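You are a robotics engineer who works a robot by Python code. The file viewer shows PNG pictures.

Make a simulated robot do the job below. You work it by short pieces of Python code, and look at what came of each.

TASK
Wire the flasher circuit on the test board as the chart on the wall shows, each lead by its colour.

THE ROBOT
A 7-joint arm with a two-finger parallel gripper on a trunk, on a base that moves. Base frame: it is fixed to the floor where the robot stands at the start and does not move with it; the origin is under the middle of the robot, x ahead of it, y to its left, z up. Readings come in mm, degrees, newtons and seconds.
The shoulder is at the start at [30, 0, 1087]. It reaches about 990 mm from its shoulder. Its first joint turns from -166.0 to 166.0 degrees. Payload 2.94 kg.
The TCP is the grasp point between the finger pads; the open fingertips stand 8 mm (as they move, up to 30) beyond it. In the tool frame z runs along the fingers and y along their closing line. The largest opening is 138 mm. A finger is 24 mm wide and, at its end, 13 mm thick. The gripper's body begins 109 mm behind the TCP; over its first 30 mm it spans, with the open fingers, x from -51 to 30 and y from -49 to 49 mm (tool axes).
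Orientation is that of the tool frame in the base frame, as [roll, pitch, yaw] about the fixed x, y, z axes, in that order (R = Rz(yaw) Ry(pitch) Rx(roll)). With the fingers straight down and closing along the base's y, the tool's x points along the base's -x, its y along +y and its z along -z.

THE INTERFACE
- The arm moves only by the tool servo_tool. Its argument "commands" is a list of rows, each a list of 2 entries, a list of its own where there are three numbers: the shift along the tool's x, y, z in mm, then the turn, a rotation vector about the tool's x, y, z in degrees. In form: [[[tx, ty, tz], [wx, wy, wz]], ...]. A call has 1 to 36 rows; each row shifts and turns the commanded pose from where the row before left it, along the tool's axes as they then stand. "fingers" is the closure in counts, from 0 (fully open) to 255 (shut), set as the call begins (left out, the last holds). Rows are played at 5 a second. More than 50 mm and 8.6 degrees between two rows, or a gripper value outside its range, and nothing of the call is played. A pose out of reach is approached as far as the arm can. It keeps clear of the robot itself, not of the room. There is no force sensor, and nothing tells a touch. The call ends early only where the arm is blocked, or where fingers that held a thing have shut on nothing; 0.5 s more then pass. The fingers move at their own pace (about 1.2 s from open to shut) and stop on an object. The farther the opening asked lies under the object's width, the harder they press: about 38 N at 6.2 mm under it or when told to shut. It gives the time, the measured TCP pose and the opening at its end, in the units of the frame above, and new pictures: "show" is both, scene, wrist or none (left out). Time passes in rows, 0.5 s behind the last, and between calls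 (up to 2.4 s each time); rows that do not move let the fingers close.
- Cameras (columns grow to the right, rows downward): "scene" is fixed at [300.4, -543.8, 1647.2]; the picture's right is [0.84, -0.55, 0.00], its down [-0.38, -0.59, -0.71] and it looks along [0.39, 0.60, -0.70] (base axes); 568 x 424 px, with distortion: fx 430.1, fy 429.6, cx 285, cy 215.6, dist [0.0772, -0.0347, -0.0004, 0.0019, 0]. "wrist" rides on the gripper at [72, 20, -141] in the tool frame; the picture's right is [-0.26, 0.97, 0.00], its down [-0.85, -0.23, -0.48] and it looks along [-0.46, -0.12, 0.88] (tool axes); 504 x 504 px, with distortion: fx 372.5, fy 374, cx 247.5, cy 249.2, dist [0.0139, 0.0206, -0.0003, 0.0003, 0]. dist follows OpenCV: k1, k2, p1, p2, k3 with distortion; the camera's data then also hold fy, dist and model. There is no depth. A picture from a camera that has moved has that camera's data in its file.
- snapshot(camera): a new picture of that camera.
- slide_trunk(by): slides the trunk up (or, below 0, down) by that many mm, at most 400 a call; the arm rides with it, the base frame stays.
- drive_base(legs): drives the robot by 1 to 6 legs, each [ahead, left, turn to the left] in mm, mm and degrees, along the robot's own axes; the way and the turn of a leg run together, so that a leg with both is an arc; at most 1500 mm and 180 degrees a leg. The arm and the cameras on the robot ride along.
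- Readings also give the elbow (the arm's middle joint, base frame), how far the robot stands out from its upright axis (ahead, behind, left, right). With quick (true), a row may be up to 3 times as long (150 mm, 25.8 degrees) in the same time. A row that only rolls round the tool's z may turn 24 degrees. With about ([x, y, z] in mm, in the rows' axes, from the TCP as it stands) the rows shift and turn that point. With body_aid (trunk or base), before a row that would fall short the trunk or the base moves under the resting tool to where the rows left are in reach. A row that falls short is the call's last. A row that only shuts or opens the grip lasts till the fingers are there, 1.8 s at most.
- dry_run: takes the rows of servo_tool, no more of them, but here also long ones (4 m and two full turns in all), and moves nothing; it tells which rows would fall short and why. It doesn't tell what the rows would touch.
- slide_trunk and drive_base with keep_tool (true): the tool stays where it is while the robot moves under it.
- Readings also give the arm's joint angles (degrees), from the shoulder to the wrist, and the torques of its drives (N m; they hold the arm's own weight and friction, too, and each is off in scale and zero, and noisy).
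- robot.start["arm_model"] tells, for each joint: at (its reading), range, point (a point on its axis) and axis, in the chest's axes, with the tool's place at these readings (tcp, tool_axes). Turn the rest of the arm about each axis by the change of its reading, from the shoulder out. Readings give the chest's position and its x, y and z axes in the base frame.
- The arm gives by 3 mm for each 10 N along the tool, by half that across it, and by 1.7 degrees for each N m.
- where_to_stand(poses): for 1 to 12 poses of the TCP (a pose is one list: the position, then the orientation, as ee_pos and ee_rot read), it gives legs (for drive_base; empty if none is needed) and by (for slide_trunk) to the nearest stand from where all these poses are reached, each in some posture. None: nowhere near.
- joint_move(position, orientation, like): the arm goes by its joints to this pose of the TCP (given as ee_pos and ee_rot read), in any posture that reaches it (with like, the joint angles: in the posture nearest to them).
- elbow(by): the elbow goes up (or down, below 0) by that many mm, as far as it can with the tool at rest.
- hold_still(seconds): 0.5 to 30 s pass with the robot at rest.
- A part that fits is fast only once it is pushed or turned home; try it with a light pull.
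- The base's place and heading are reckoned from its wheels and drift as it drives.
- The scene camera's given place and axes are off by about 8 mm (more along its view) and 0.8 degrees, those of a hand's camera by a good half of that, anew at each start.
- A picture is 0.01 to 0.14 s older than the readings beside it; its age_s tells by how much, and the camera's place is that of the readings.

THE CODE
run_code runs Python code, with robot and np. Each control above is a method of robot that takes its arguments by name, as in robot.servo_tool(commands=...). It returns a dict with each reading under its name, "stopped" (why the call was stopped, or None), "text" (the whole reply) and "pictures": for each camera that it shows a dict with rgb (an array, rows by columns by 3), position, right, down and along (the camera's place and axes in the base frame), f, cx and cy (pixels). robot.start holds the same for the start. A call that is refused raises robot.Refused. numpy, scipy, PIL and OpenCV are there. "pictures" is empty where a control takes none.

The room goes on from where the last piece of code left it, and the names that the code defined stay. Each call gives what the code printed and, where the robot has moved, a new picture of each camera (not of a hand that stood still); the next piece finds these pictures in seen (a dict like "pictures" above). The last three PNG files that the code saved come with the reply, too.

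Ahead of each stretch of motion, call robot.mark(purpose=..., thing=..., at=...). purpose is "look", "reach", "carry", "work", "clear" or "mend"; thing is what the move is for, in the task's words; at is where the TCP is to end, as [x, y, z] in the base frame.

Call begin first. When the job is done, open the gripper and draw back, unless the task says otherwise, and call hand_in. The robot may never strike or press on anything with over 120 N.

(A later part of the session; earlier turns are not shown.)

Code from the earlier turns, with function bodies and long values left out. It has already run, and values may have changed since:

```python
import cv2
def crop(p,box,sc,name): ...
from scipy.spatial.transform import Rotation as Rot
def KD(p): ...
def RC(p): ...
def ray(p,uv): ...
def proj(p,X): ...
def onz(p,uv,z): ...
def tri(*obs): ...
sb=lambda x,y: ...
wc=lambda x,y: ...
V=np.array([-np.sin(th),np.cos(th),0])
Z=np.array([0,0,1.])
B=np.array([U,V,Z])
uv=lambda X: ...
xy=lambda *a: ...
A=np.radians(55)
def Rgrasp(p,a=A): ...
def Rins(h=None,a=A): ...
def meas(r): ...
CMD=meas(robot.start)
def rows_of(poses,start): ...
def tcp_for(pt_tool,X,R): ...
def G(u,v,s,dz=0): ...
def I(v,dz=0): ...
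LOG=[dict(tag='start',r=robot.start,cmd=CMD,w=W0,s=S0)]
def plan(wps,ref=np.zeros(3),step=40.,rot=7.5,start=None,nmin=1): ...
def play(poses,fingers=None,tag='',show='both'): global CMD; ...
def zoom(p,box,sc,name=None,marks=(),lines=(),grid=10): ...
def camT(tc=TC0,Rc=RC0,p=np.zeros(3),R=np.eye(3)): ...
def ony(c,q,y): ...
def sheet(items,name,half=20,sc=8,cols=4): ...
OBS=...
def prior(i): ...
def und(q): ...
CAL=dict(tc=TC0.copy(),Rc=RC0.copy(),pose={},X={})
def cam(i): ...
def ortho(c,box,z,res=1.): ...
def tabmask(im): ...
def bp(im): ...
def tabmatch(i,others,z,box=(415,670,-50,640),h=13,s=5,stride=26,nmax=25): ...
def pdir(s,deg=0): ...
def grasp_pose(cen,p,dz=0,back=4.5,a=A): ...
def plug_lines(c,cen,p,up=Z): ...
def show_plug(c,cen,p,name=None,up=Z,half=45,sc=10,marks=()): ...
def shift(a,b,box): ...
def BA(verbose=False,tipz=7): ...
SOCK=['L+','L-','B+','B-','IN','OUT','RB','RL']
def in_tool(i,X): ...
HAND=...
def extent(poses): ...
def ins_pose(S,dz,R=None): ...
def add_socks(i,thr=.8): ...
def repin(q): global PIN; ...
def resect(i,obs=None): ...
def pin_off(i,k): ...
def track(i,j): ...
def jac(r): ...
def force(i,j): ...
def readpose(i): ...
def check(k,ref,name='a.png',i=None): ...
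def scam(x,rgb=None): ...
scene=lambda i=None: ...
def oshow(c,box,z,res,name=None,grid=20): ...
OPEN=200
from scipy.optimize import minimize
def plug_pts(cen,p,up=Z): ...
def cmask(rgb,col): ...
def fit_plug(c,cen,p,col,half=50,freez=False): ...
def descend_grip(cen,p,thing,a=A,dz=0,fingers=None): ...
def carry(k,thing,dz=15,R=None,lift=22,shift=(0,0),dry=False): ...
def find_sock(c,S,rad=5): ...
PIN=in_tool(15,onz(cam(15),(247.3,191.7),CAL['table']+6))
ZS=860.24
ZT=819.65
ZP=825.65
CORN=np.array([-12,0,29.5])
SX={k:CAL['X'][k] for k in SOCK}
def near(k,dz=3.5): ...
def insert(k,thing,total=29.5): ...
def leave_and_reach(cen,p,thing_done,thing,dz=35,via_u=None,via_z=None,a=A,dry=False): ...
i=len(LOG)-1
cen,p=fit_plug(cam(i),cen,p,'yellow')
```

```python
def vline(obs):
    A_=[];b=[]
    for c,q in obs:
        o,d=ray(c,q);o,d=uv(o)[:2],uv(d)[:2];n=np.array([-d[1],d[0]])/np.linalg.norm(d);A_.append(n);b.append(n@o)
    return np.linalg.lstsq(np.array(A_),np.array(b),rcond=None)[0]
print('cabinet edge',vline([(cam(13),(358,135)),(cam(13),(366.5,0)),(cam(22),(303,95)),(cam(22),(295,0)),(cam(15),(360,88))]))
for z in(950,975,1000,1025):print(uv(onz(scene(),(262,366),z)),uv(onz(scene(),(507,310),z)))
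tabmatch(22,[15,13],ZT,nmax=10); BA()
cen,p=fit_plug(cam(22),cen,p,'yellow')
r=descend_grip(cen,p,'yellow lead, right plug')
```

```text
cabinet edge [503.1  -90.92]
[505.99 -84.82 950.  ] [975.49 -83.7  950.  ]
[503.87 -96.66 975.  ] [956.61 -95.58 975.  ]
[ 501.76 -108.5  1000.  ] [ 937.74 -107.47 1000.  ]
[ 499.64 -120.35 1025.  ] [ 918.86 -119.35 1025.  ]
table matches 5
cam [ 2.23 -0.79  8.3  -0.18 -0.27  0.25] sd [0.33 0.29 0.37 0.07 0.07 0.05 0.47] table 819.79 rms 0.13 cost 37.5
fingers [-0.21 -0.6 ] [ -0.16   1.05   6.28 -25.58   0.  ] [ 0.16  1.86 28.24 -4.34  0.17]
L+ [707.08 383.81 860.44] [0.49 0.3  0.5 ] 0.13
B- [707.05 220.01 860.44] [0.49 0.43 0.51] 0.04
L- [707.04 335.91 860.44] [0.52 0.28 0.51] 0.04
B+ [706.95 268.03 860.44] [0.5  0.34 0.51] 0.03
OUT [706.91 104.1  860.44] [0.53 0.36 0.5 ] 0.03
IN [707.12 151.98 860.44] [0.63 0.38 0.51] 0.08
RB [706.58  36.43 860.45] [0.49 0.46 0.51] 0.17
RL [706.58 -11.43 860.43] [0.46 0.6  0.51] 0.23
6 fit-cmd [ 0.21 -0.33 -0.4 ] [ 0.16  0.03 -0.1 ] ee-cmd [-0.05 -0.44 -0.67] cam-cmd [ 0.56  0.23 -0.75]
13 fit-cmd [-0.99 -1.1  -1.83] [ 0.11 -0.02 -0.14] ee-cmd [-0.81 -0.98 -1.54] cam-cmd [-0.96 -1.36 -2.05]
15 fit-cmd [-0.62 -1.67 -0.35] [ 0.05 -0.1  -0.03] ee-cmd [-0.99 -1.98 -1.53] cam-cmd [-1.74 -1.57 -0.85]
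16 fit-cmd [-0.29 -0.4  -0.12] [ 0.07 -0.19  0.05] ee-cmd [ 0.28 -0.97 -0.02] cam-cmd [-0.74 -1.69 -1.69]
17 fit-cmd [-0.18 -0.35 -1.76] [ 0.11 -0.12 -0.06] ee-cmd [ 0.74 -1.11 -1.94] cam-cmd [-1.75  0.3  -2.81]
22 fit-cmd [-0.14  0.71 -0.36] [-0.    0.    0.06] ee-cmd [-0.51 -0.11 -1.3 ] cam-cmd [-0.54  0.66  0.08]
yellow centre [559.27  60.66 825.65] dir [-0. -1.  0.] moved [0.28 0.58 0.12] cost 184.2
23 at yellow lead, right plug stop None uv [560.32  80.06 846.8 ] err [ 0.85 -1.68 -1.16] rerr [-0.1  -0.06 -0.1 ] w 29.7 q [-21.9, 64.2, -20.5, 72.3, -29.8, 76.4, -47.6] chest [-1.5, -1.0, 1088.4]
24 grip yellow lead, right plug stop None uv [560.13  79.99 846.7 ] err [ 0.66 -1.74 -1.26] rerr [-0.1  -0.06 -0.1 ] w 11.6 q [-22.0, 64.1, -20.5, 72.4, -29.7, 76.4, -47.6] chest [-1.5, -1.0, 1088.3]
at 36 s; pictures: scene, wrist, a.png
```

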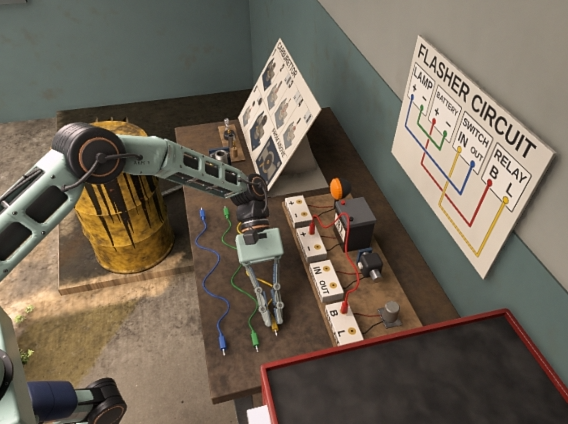

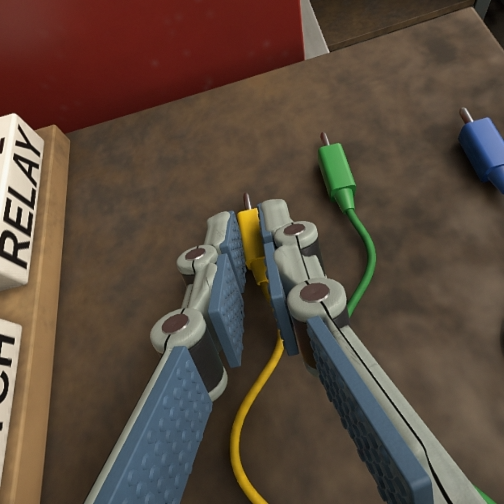

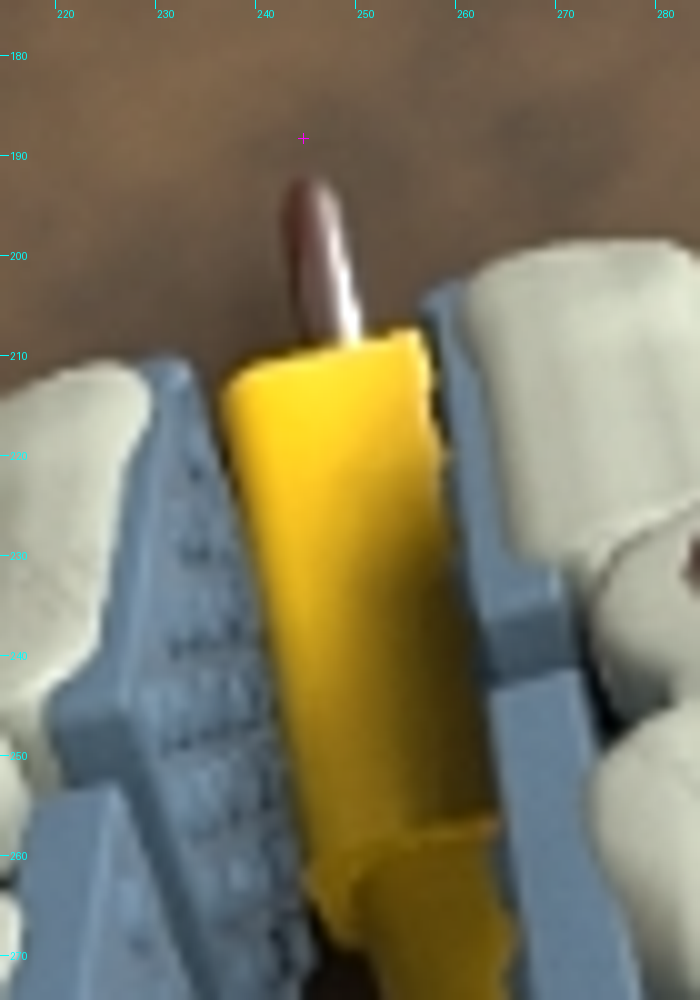

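```python
def sync():
    global ZS,ZT,ZP,SX
    ZS=float(np.mean([CAL['X'][k][2] for k in SOCK]));ZT=CAL['table'];ZP=ZT+6;SX={k:CAL['X'][k] for k in SOCK}
tabmatch(24,[22,15],ZT,nmax=8); BA(); sync()
PIN=in_tool(24,onz(cam(24),(245.1,191.7),ZP+.4)); print('PIN',PIN)
carry('RL','yellow lead plug to RELAY L',dz=16,shift=(-10,-12))
```

```text
table matches 8
cam [ 2.26 -0.79  8.3  -0.18 -0.27  0.25] sd [0.32 0.29 0.36 0.07 0.07 0.05 0.46] table 819.78 rms 0.12 cost 40.5
fingers [-0.21 -0.6 ] [ -0.14   1.07   6.32 -25.54  -0.01] [ 0.16  1.87 28.3  -4.3   0.16]
L+ [707.07 383.82 860.43] [0.48 0.3  0.49] 0.13
B- [707.02 220.01 860.43] [0.48 0.43 0.5 ] 0.04
L- [707.03 335.92 860.42] [0.51 0.28 0.5 ] 0.04
B+ [706.93 268.03 860.42] [0.49 0.34 0.5 ] 0.03
OUT [706.88 104.1  860.43] [0.53 0.35 0.5 ] 0.04
IN [707.09 151.99 860.42] [0.62 0.38 0.5 ] 0.08
RB [706.55  36.44 860.43] [0.48 0.46 0.5 ] 0.18
RL [706.54 -11.43 860.41] [0.45 0.6  0.5 ] 0.23
13 fit-cmd [-1.06 -1.04 -1.8 ] [ 0.11 -0.02 -0.15] ee-cmd [-0.81 -0.98 -1.54] cam-cmd [-0.96 -1.36 -2.05]
15 fit-cmd [-0.7  -1.6  -0.35] [ 0.04 -0.11 -0.03] ee-cmd [-0.99 -1.98 -1.53] cam-cmd [-1.74 -1.57 -0.85]
16 fit-cmd [-0.3  -0.4  -0.12] [ 0.07 -0.19  0.05] ee-cmd [ 0.28 -0.97 -0.02] cam-cmd [-0.74 -1.69 -1.69]
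17 fit-cmd [-0.2  -0.35 -1.76] [ 0.11 -0.12 -0.06] ee-cmd [ 0.74 -1.11 -1.94] cam-cmd [-1.75  0.3  -2.81]
22 fit-cmd [-0.31  0.8  -0.26] [0.02 0.01 0.09] ee-cmd [-0.51 -0.11 -1.3 ] cam-cmd [-0.54  0.66  0.08]
24 fit-cmd [ 0.74 -1.11 -0.83] [-0.02 -0.05 -0.1 ] ee-cmd [ 0.66 -1.74 -1.26] cam-cmd [ 0.32 -0.84 -0.97]
PIN [10.39 -0.19 51.38]
hand extent [456.98 -66.24 893.06] [ 672.61  373.67 1273.37] rows 17
every row is in reach
25 over RL stop None uv [685.47 -12.62 923.5 ] err [-0.1  -1.38 -0.97] rerr [ 0.08 -0.3   0.12] w 11.6 q [16.9, 33.8, -5.8, 100.9, 23.4, 11.1, -23.5] chest [-1.5, -1.0, 1088.3]
25 [('OUT', [467.7, 107.1], 0.96), ('RL', [241.7, 169.8], 0.95)]
resect ['OUT', 'RL'] fit-cmd [-0.17 -0.54 -1.69] cost 0.8
pin - socket [-0.08 -0.41 14.37]
at 40 s; pictures: scene, wrist, a.png, b.png
```

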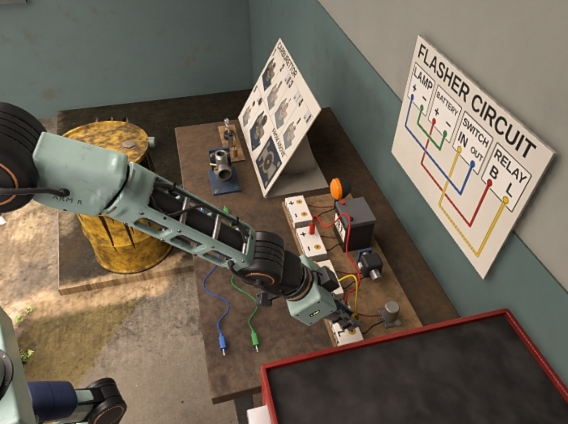

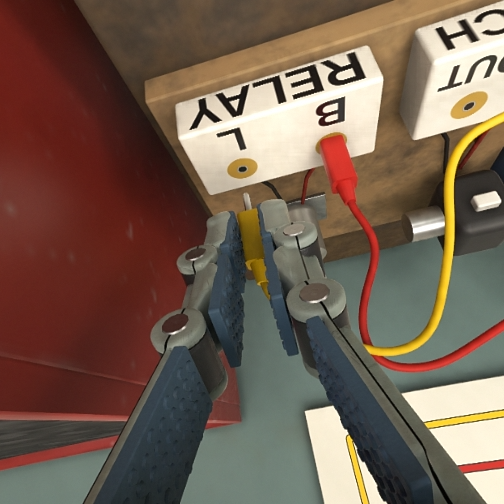

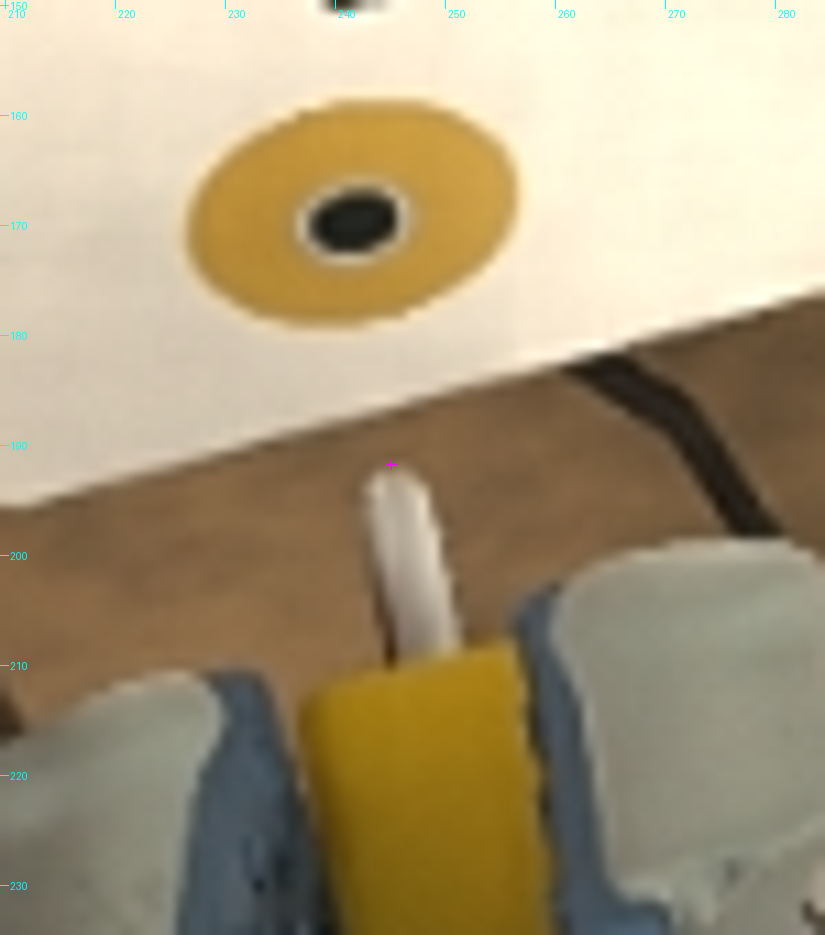

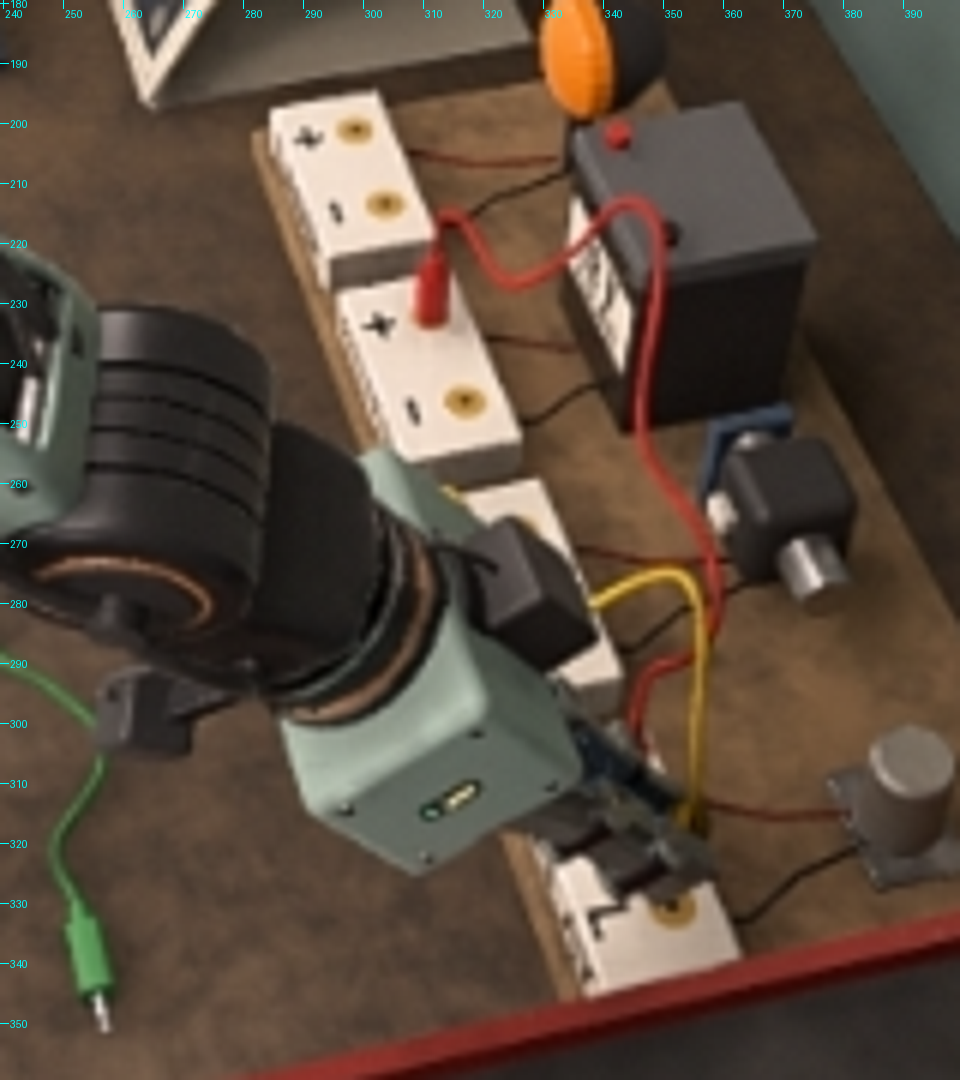

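```python
repin((245.2,191.8))
d=near('RL',3)
insert('RL','yellow lead plug into RELAY L')
```

```text
PIN [10.33 -0.16 51.37]
pin - socket [-0.04 -0.37 14.42]
26 near RL stop None uv [687.47 -13.21 911.5 ] err [ 1.85 -2.34 -1.55] rerr [ 0.08 -0.3   0.12] w 11.6 q [17.9, 35.0, -4.5, 101.2, 23.6, 9.5, -24.1] chest [-1.4, -1.0, 1088.3]
26 [('RL', [245.7, 186.2], 0.95)]
resect ['RL'] fit-cmd [ 0.2  -1.34 -1.61] cost 0.2
pin - socket [ 0.39 -0.87  3.06]
pin - socket [ 0.39 -0.87  3.06]
27 enter RL stop None uv [685.82 -12.4  901.3 ] err [ 0.6  -2.39 -0.69] rerr [-0.   -0.5  -0.14] w 11.6 q [18.6, 35.8, -3.4, 101.7, 23.8, 7.5, -24.5] chest [-1.5, -1.1, 1088.4]
track n 3 fit-cmd [ 0.55 -1.08 -0.15] cost 0.7
pin - socket [ 0.72  0.2  -6.37]
force on hand [ 1.   -0.9   3.42] robot [1.6, 3.1, -0.1]
28 home RL stop None uv [686.56 -13.94 892.4 ] err [ 1.33 -3.94 11.91] rerr [-0.17 -1.4  -0.36] w 11.6 q [20.3, 37.1, -1.1, 102.3, 23.8, 4.7, -25.3] chest [-1.3, 0.4, 1086.4]
track n 2 fit-cmd [ 0.54 -1.   11.45] cost 1.3
pin - socket [  1.43   0.11 -15.94]
force on hand [-4.14 -0.71 22.11] robot [1.6, 3.1, -0.1]
29 pull RL stop None uv [687.12 -12.17 892.  ] err [ 1.89 -2.17 -5.05] rerr [-0.08 -0.3  -0.2 ] w 11.6 q [18.8, 36.7, -3.0, 101.6, 23.7, 7.0, -24.4] chest [0.7, -0.6, 1085.4]
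track n 2 fit-cmd [ 1.15 -1.11 -4.6 ] cost 0.3
pin - socket [  1.11   0.12 -15.85]
force on hand [ 2.75 -2.03 -4.31] robot [1.7, 3.1, -0.1]
at 45 s; pictures: scene, wrist, a.png, b.png, c.png
```

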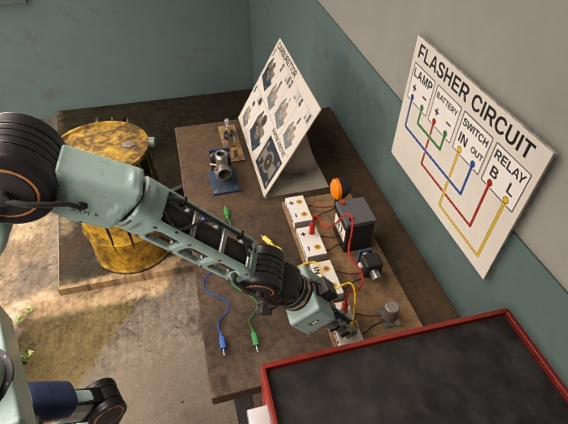

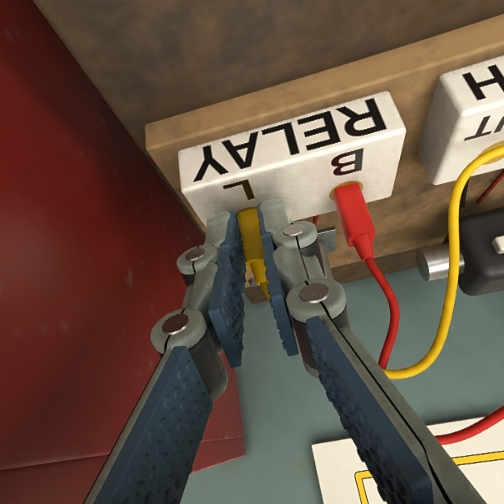

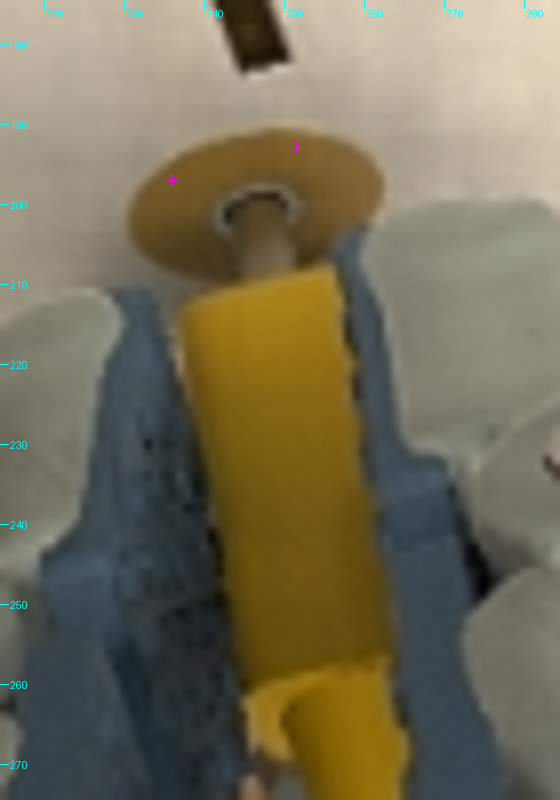

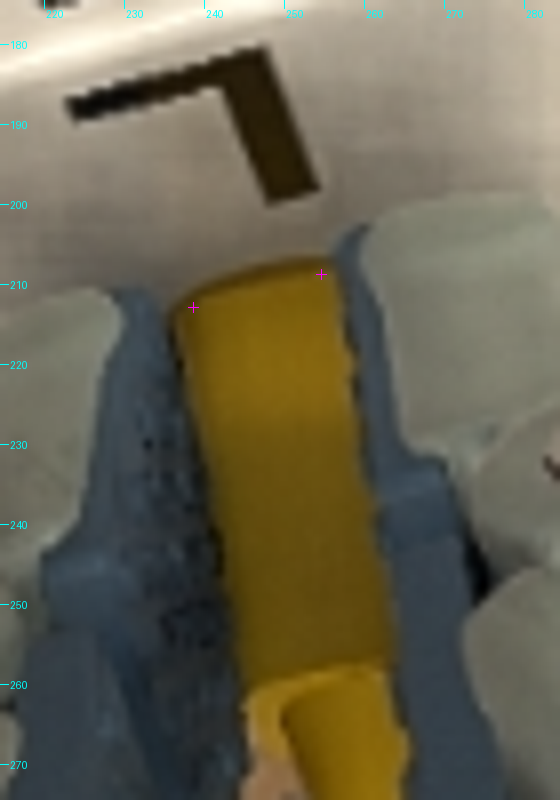

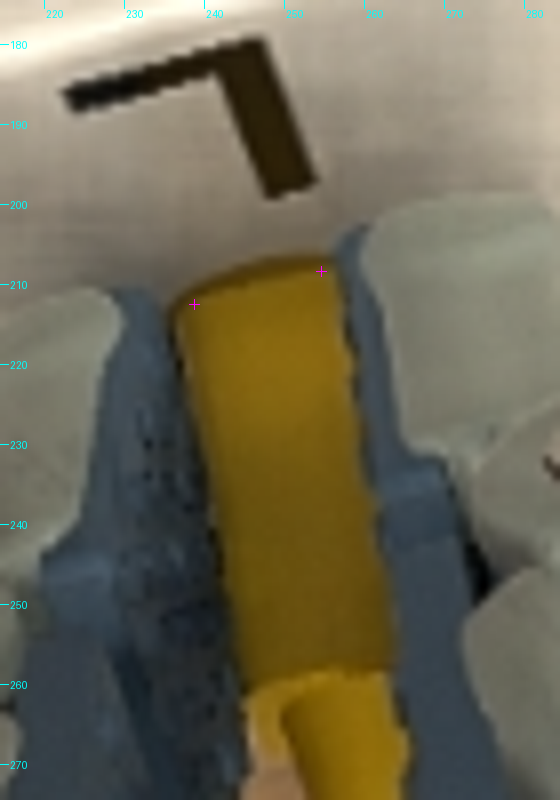

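```python
sc=scene()
oshow(sc,(500,760,130,460),ZP,.3,'a.png')
zoom(sc,(230,200,370,340),8,'b.png')
```

```text
at 45 s; pictures: a.png, b.png
```

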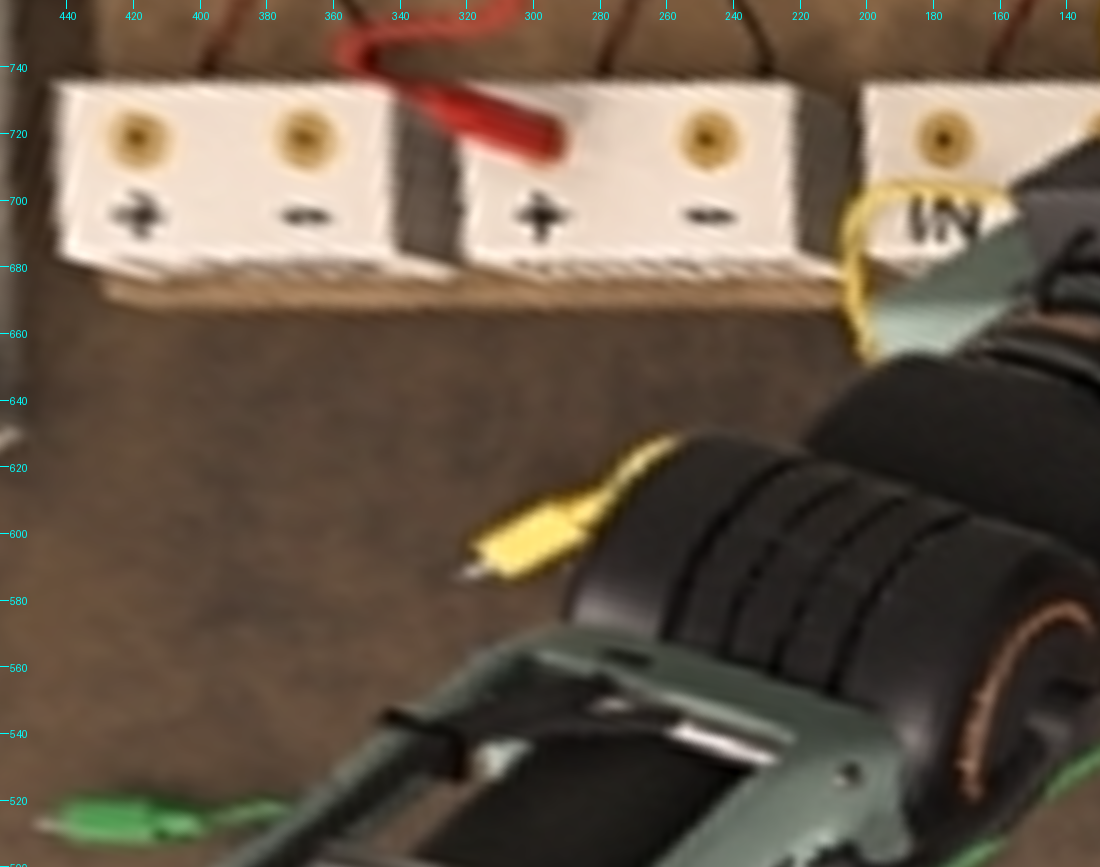

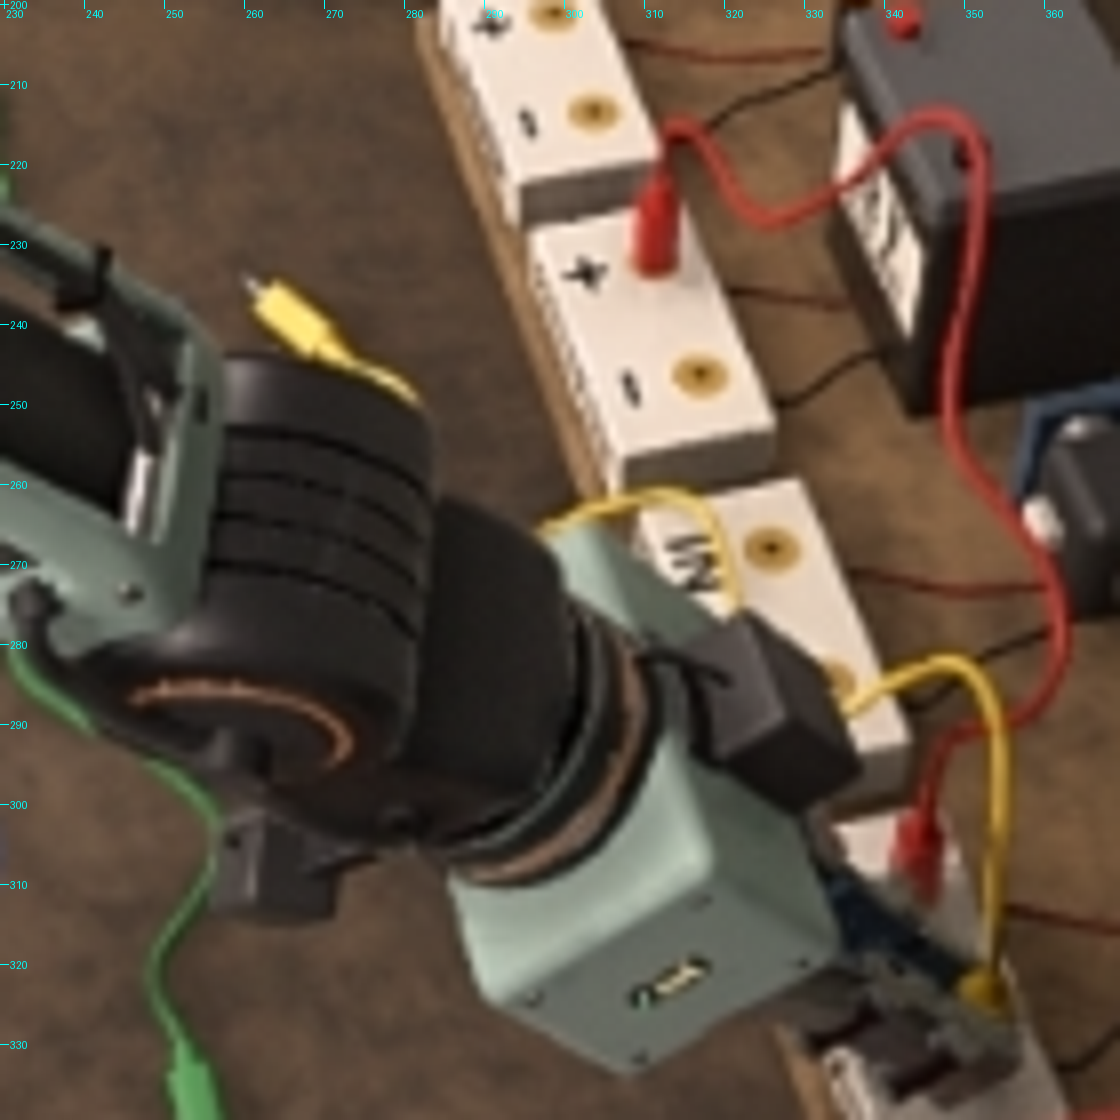

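```python
A2=np.radians(45)
cen=xy(598.5,300,ZP);p=pdir(1,26)
ps=leave_and_reach(cen,p,'','',via_z=900,via_u=605,dz=35,a=A2,dry=True)
P=np.vstack([(a_+HAND@b.T)@B.T for a_,b in ps]); print('min v of points under z 1000',P[P[:,2]<1000][:,1].min())
print((grasp_pose(cen,p,a=A2)[0]+HAND@Rgrasp(p,A2).T)@B.T)
```

```text
hand extent [416.02 -74.09 926.64] [ 771.57  282.32 1259.63] rows 15
every row is in reach
[[690.76 -10.   888.37]
 [664.33  -9.66 898.38]
 [649.52  -5.04 898.91]
 [636.91   4.32 899.31]
 [626.45  17.6  899.6 ]
 [618.07  33.99 899.8 ]
 [611.74  52.66 899.92]
 [607.4   72.8  899.98]
 [605.    93.58 900.  ]
 [603.64 118.25 897.89]
 [602.47 149.75 892.16]
 [601.53 186.85 883.69]
 [600.87 228.3  873.35]
 [600.52 272.88 862.03]
 [600.47 295.96 856.28]]
min v of points under z 1000 -59.00122460350644
[[ 611.45  161.67  891.64]
 [ 633.46  116.54  941.84]
 [ 699.53  204.63  891.64]
 [ 721.54  159.5   941.84]
 [ 586.34  213.15  948.91]
 [ 608.35  168.02  999.12]
 [ 674.43  256.11  948.91]
 [ 696.43  210.98  999.12]
 [ 626.2   231.8   984.98]
 [ 638.6   206.38 1013.26]
 [ 671.14  253.72  984.98]
 [ 683.54  228.29 1013.26]
 [ 612.25  260.4  1016.8 ]
 [ 624.65  234.98 1045.08]
 [ 657.19  282.32 1016.8 ]
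 [ 669.59  256.89 1045.08]
 [ 641.71   85.95  967.3 ]
 [ 672.7    22.39 1038.01]
 [ 740.57  134.17  967.3 ]
 [ 771.57   70.62 1038.01]
 [ 607.61  155.86 1045.08]
 [ 638.61   92.3  1115.79]
 [ 706.48  204.08 1045.08]
 [ 737.47  140.52 1115.79]]
at 45 s; pictures: scene, wrist
```

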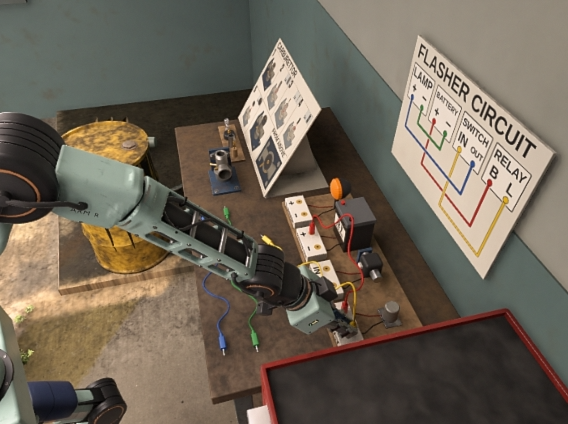

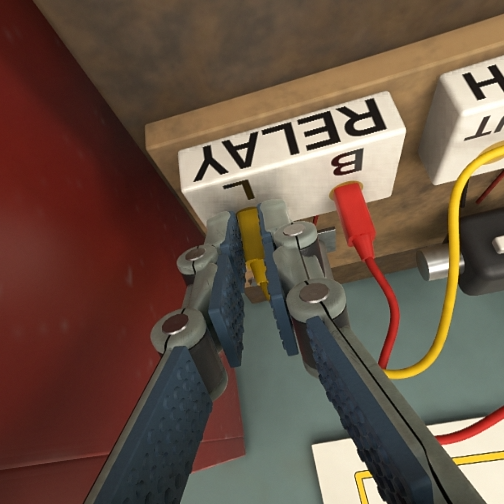

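```python
def grasp_pose(cen,p,dz=0,back=None,a=A):
    if back is None: back=5+24*(np.cos(a)-np.cos(A))*.8
    R=Rgrasp(p,a); X=np.array(cen,float)-back*p; X[2]=ZT+1.5+dz
    return tcp_for(CORN,X,R),R
r=leave_and_reach(cen,p,'yellow lead plug in RELAY L','yellow lead, left plug',via_z=900,via_u=605,dz=35,a=A2)
i=len(LOG)-1; add_socks(i)
if any(i in OBS[k] for k in SOCK): resect(i)
cen,p=fit_plug(cam(i),cen,p,'yellow')
show_plug(cam(-1),cen,p,'a.png',half=60,sc=8)
zoom(scene(-1),(240,180,400,360),6,'b.png')
```

```text
hand extent [416.01 -74.34 926.64] [ 772.91  279.56 1259.63] rows 15
every row is in reach
30 release stop None uv [684.51 -10.09 892.2 ] err [-0.71 -0.09 -1.25] rerr [-0.08 -0.3  -0.1 ] w 29.6 q [18.6, 36.9, -3.2, 101.7, 23.7, 6.9, -24.3] chest [-1.5, 0.4, 1086.8]
31 hover yellow lead, left plug stop None uv [606.79 279.07 885.4 ] err [-0.45 -3.01 -0.23] rerr [0.3  0.07 0.19] w 29.6 q [7.0, 66.1, -8.2, 50.7, 49.9, 85.5, 56.7] chest [-1.5, 0.3, 1087.2]
31 []
yellow centre [600.49 298.48 825.78] dir [-0.43  0.9   0.  ] moved [ 1.99 -1.52 -0.61] cost 288.1
at 49 s; pictures: scene, wrist, a.png, b.png
```

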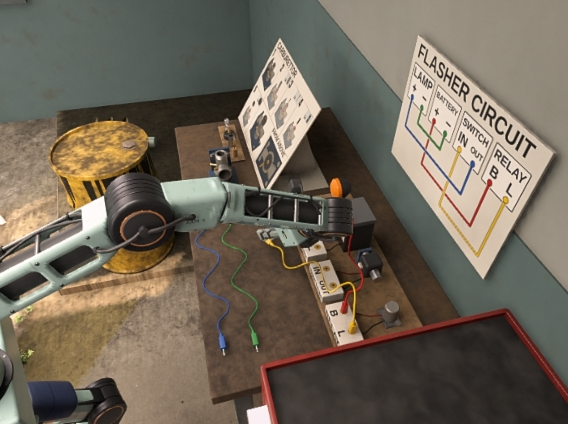

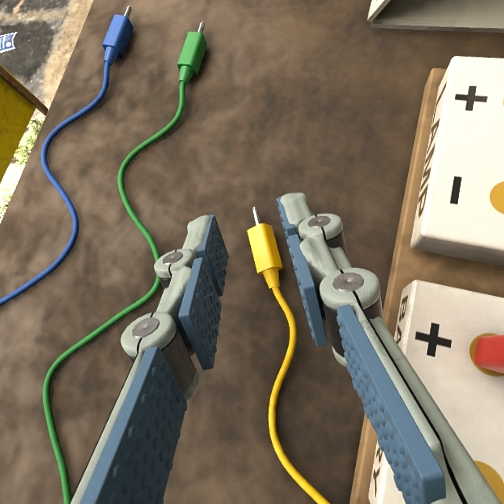

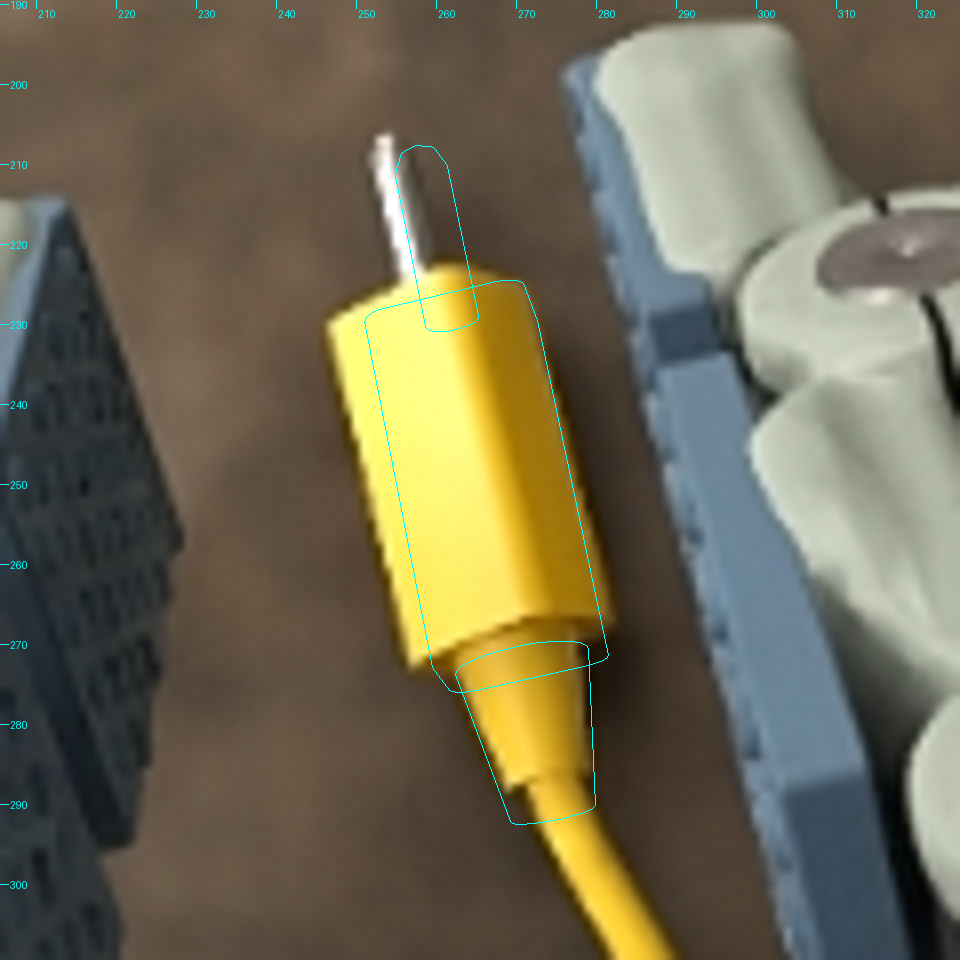

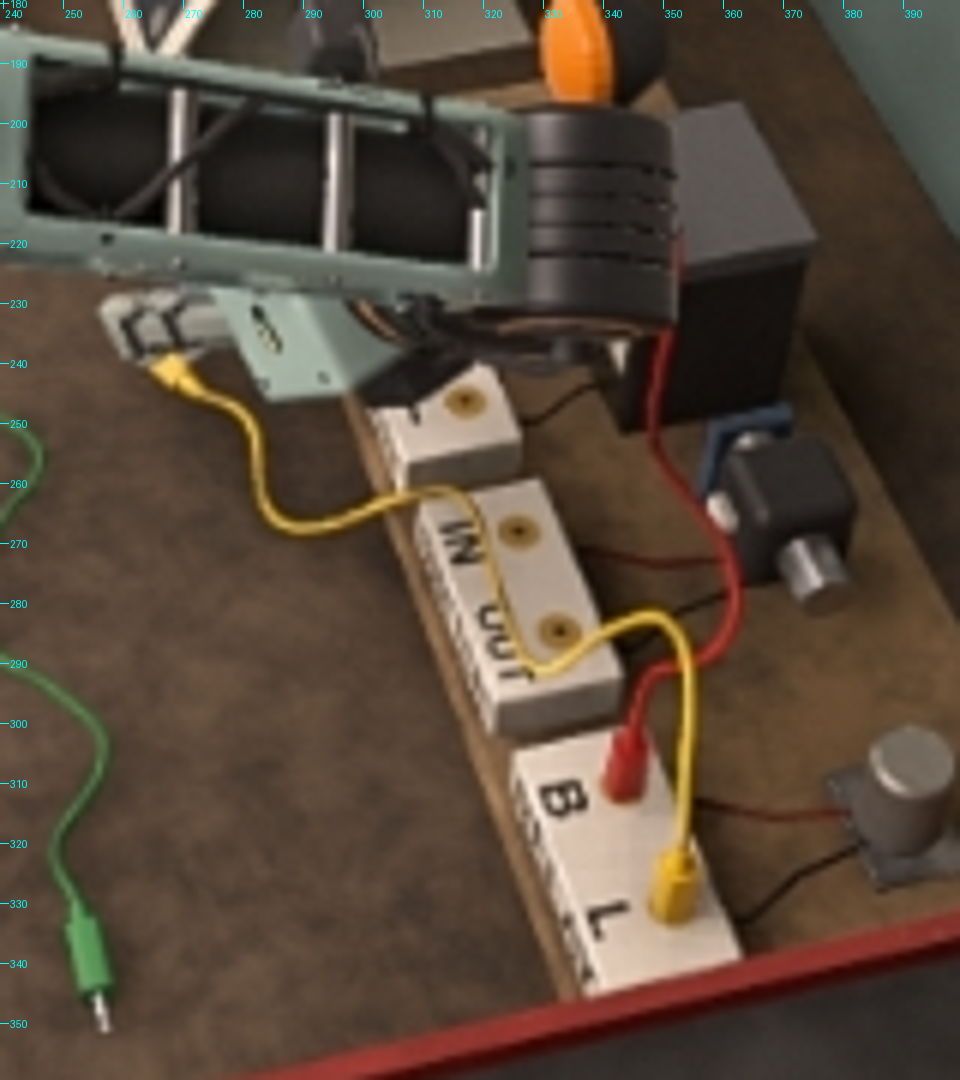

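```python
OBS['plusL'][31]=(470.8,97.6);OBS['plusB'][31]=(433,339.2)
tabmatch(31,[2,3,1],ZT,nmax=10); BA(); sync()
def fit6(cs,cen,p,col,roll0=0,halves=None,wts=None):
    dat=[]
    for n,c in enumerate(cs):
        half=halves[n]; q=proj(c,cen); x0,y0=max(0,int(q[0]-half)),max(0,int(q[1]-half)); dat.append((c,x0,y0,cmask(c['rgb'],col)[y0:y0+2*half,x0:x0+2*half],wts[n]))
    def pose(x):
        pp=Rot.from_rotvec([0,0,x[3]],degrees=True).apply(p); s=np.cross(pp,Z); pp=Rot.from_rotvec(s*x[4],degrees=True).apply(pp)
        return cen+xy(x[:3]),pp,Rot.from_rotvec(pp*(roll0+3*x[5]),degrees=True).apply(Z)
    def f(x):
        e=0;PP=plug_pts(*pose(x))[:2]
        for c,x0,y0,M,w in dat:
            H,W_=M.shape;ss=6;im=np.zeros((H*ss,W_*ss),np.uint8)
            for P in PP:
                h=cv2.convexHull(proj(c,P).astype(np.float32))[:,0]; cv2.fillConvexPoly(im,np.round((((h-[x0,y0])+.5)*ss-.5)*16).astype(np.int32),255,cv2.LINE_AA,4)
            m=np.clip(1.6*cv2.GaussianBlur(cv2.resize(im.astype(np.float32)/255,(W_,H),interpolation=cv2.INTER_AREA),(0,0),.7),0,1); e+=w*((m-M)**2).sum()
        return e
    x=np.zeros(6)
    for st in (3,2,1): s=minimize(f,x,method='Nelder-Mead',options=dict(initial_simplex=np.vstack([x,x+np.eye(6)*st]),xatol=.02,fatol=.02)); x=s.x
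    ce,pp,up=pose(x); print('centre',uv(ce),'dir',uv(pp),'roll',round(roll0+3*x[5],1),'cost',round(float(s.fun),1)); return ce,pp,up
for r0 in(-30,):
    ce,pp,up=fit6([cam(31),scene(29)],cen,p,'yellow',r0,[50,12],[1,4])
show_plug(cam(31),ce,pp,'a.png',up,half=55,sc=8); show_plug(scene(29),ce,pp,'b.png',up,half=16,sc=24)
sheet([(cam(31),OBS[k][31],k) for k in('plusL','plusB')],'c.png',half=18)
```

```text
table matches 3
cam [ 2.32 -0.76  8.23 -0.18 -0.26  0.25] sd [0.29 0.27 0.33 0.06 0.07 0.05 0.41] table 819.84 rms 0.12 cost 43.2
fingers [-0.2  -0.59] [ -0.08   1.13   6.37 -25.52  -0.01] [ 0.18  1.88 28.38 -4.25  0.16]
L+ [706.98 383.82 860.54] [0.42 0.29 0.42] 0.13
B- [706.94 220.07 860.54] [0.44 0.39 0.43] 0.04
L- [706.95 335.94 860.54] [0.46 0.26 0.43] 0.04
B+ [706.84 268.07 860.54] [0.45 0.31 0.43] 0.03
OUT [706.85 104.12 860.55] [0.48 0.3  0.42] 0.05
IN [707.07 152.02 860.54] [0.57 0.35 0.43] 0.09
RB [706.6   36.43 860.54] [0.44 0.37 0.43] 0.15
RL [706.62 -11.49 860.53] [0.42 0.47 0.42] 0.28
17 fit-cmd [-0.17 -0.35 -1.59] [ 0.1  -0.12 -0.05] ee-cmd [ 0.74 -1.11 -1.94] cam-cmd [-1.75  0.3  -2.81]
22 fit-cmd [-0.3   0.79 -0.23] [0.01 0.01 0.09] ee-cmd [-0.51 -0.11 -1.3 ] cam-cmd [-0.54  0.66  0.08]
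24 fit-cmd [ 0.75 -1.13 -0.81] [-0.02 -0.05 -0.1 ] ee-cmd [ 0.66 -1.74 -1.26] cam-cmd [ 0.32 -0.84 -0.97]
25 fit-cmd [-0.16 -0.57 -1.49] [ 0.09 -0.21  0.04] ee-cmd [-0.1  -1.38 -0.97] cam-cmd [-0.66 -1.   -2.94]
26 fit-cmd [ 0.3  -1.39 -1.48] [ 0.05 -0.16  0.05] ee-cmd [ 1.85 -2.34 -1.55] cam-cmd [-0.76 -1.81 -2.72]
31 fit-cmd [ 0.38 -1.8  -0.38] [ 0.17 -0.03  0.06] ee-cmd [-0.45 -3.01 -0.23] cam-cmd [ 1.28 -2.49 -0.49]
centre [600.21 297.64 828.74] dir [-0.47  0.88  0.12] roll -36.1 cost 310.5
at 49 s; pictures: a.png, b.png, c.png
```

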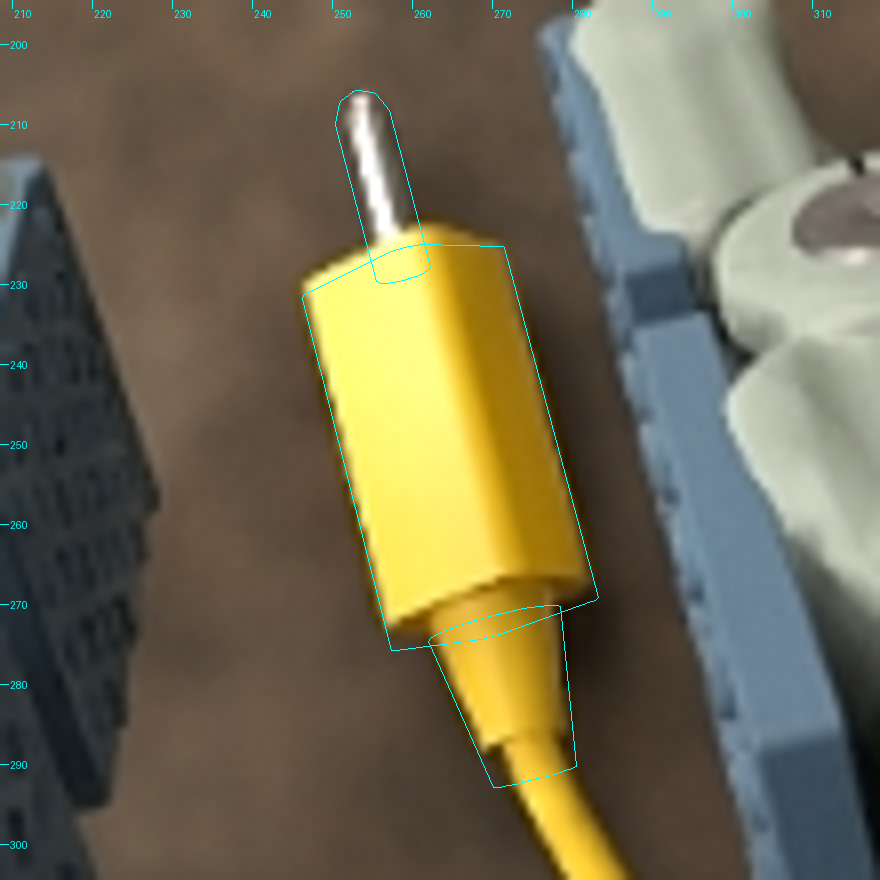

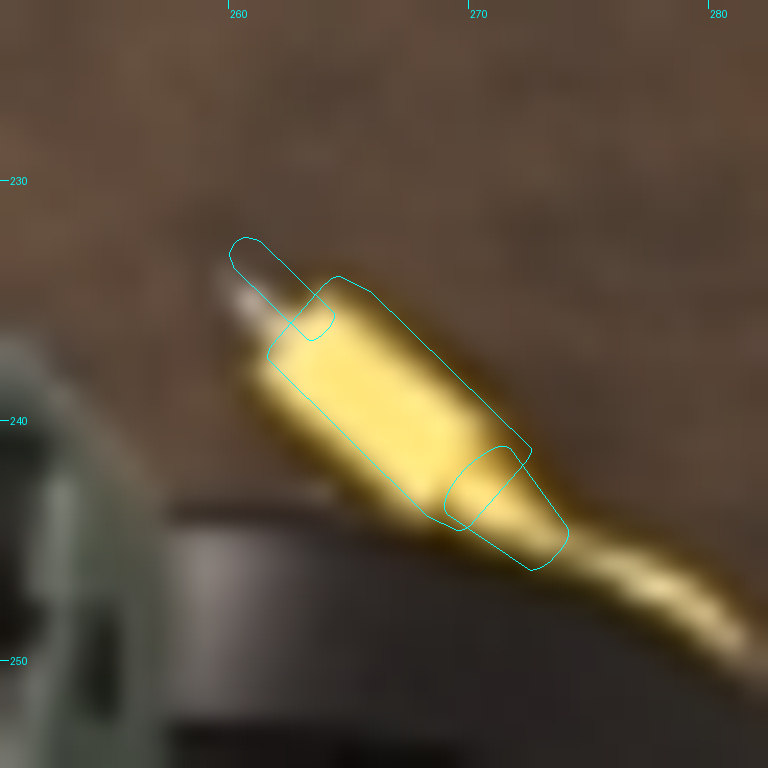

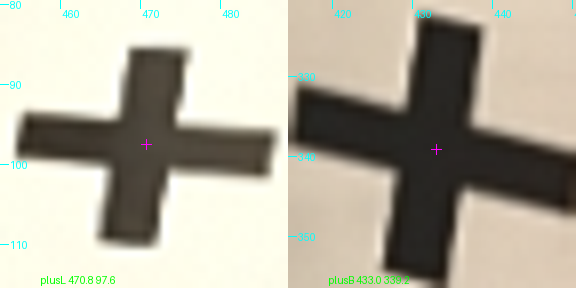

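```python
OBS['plusL'][31]=(470.5,97.9);OBS['plusB'][31]=(432.9,339.3)
c=cam(31); t=onz(c,(253.9,205.8),ZT+8); e=onz(c,(274.4,289),ZT+8); p=(t-e)/np.linalg.norm(t-e); cen=t-27.3*p; print(uv(cen),uv(p),np.linalg.norm(t-e))
up=Rot.from_rotvec(p*-27,degrees=True).apply(Z)
show_plug(c,cen,p,'c.png',up,half=55,sc=6)
r=descend_grip(cen,p,'yellow lead, left plug',a=A2,dz=-.2)
zoom(LOG[-2]['w'],(200,160,300,290),7,'b.png')
```

```text
[599.73 298.8  827.84] [-0.46  0.89  0.  ] 51.199637823651
32 at yellow lead, left plug stop None uv [608.36 280.66 850.9 ] err [-0.23 -2.28  0.34] rerr [ 0.36 -0.05 -0.28] w 29.6 q [7.3, 70.7, -7.6, 47.2, 49.5, 84.9, 55.2] chest [-1.5, 0.3, 1087.2]
33 grip yellow lead, left plug stop None uv [608.61 280.54 850.5 ] err [ 0.02 -2.41 -0.06] rerr [ 0.36 -0.05 -0.28] w 14.0 q [7.3, 70.7, -7.6, 47.2, 49.5, 84.9, 55.2] chest [-1.4, 0.3, 1087.2]
at 51 s; pictures: scene, wrist, c.png, a.png, b.png
```

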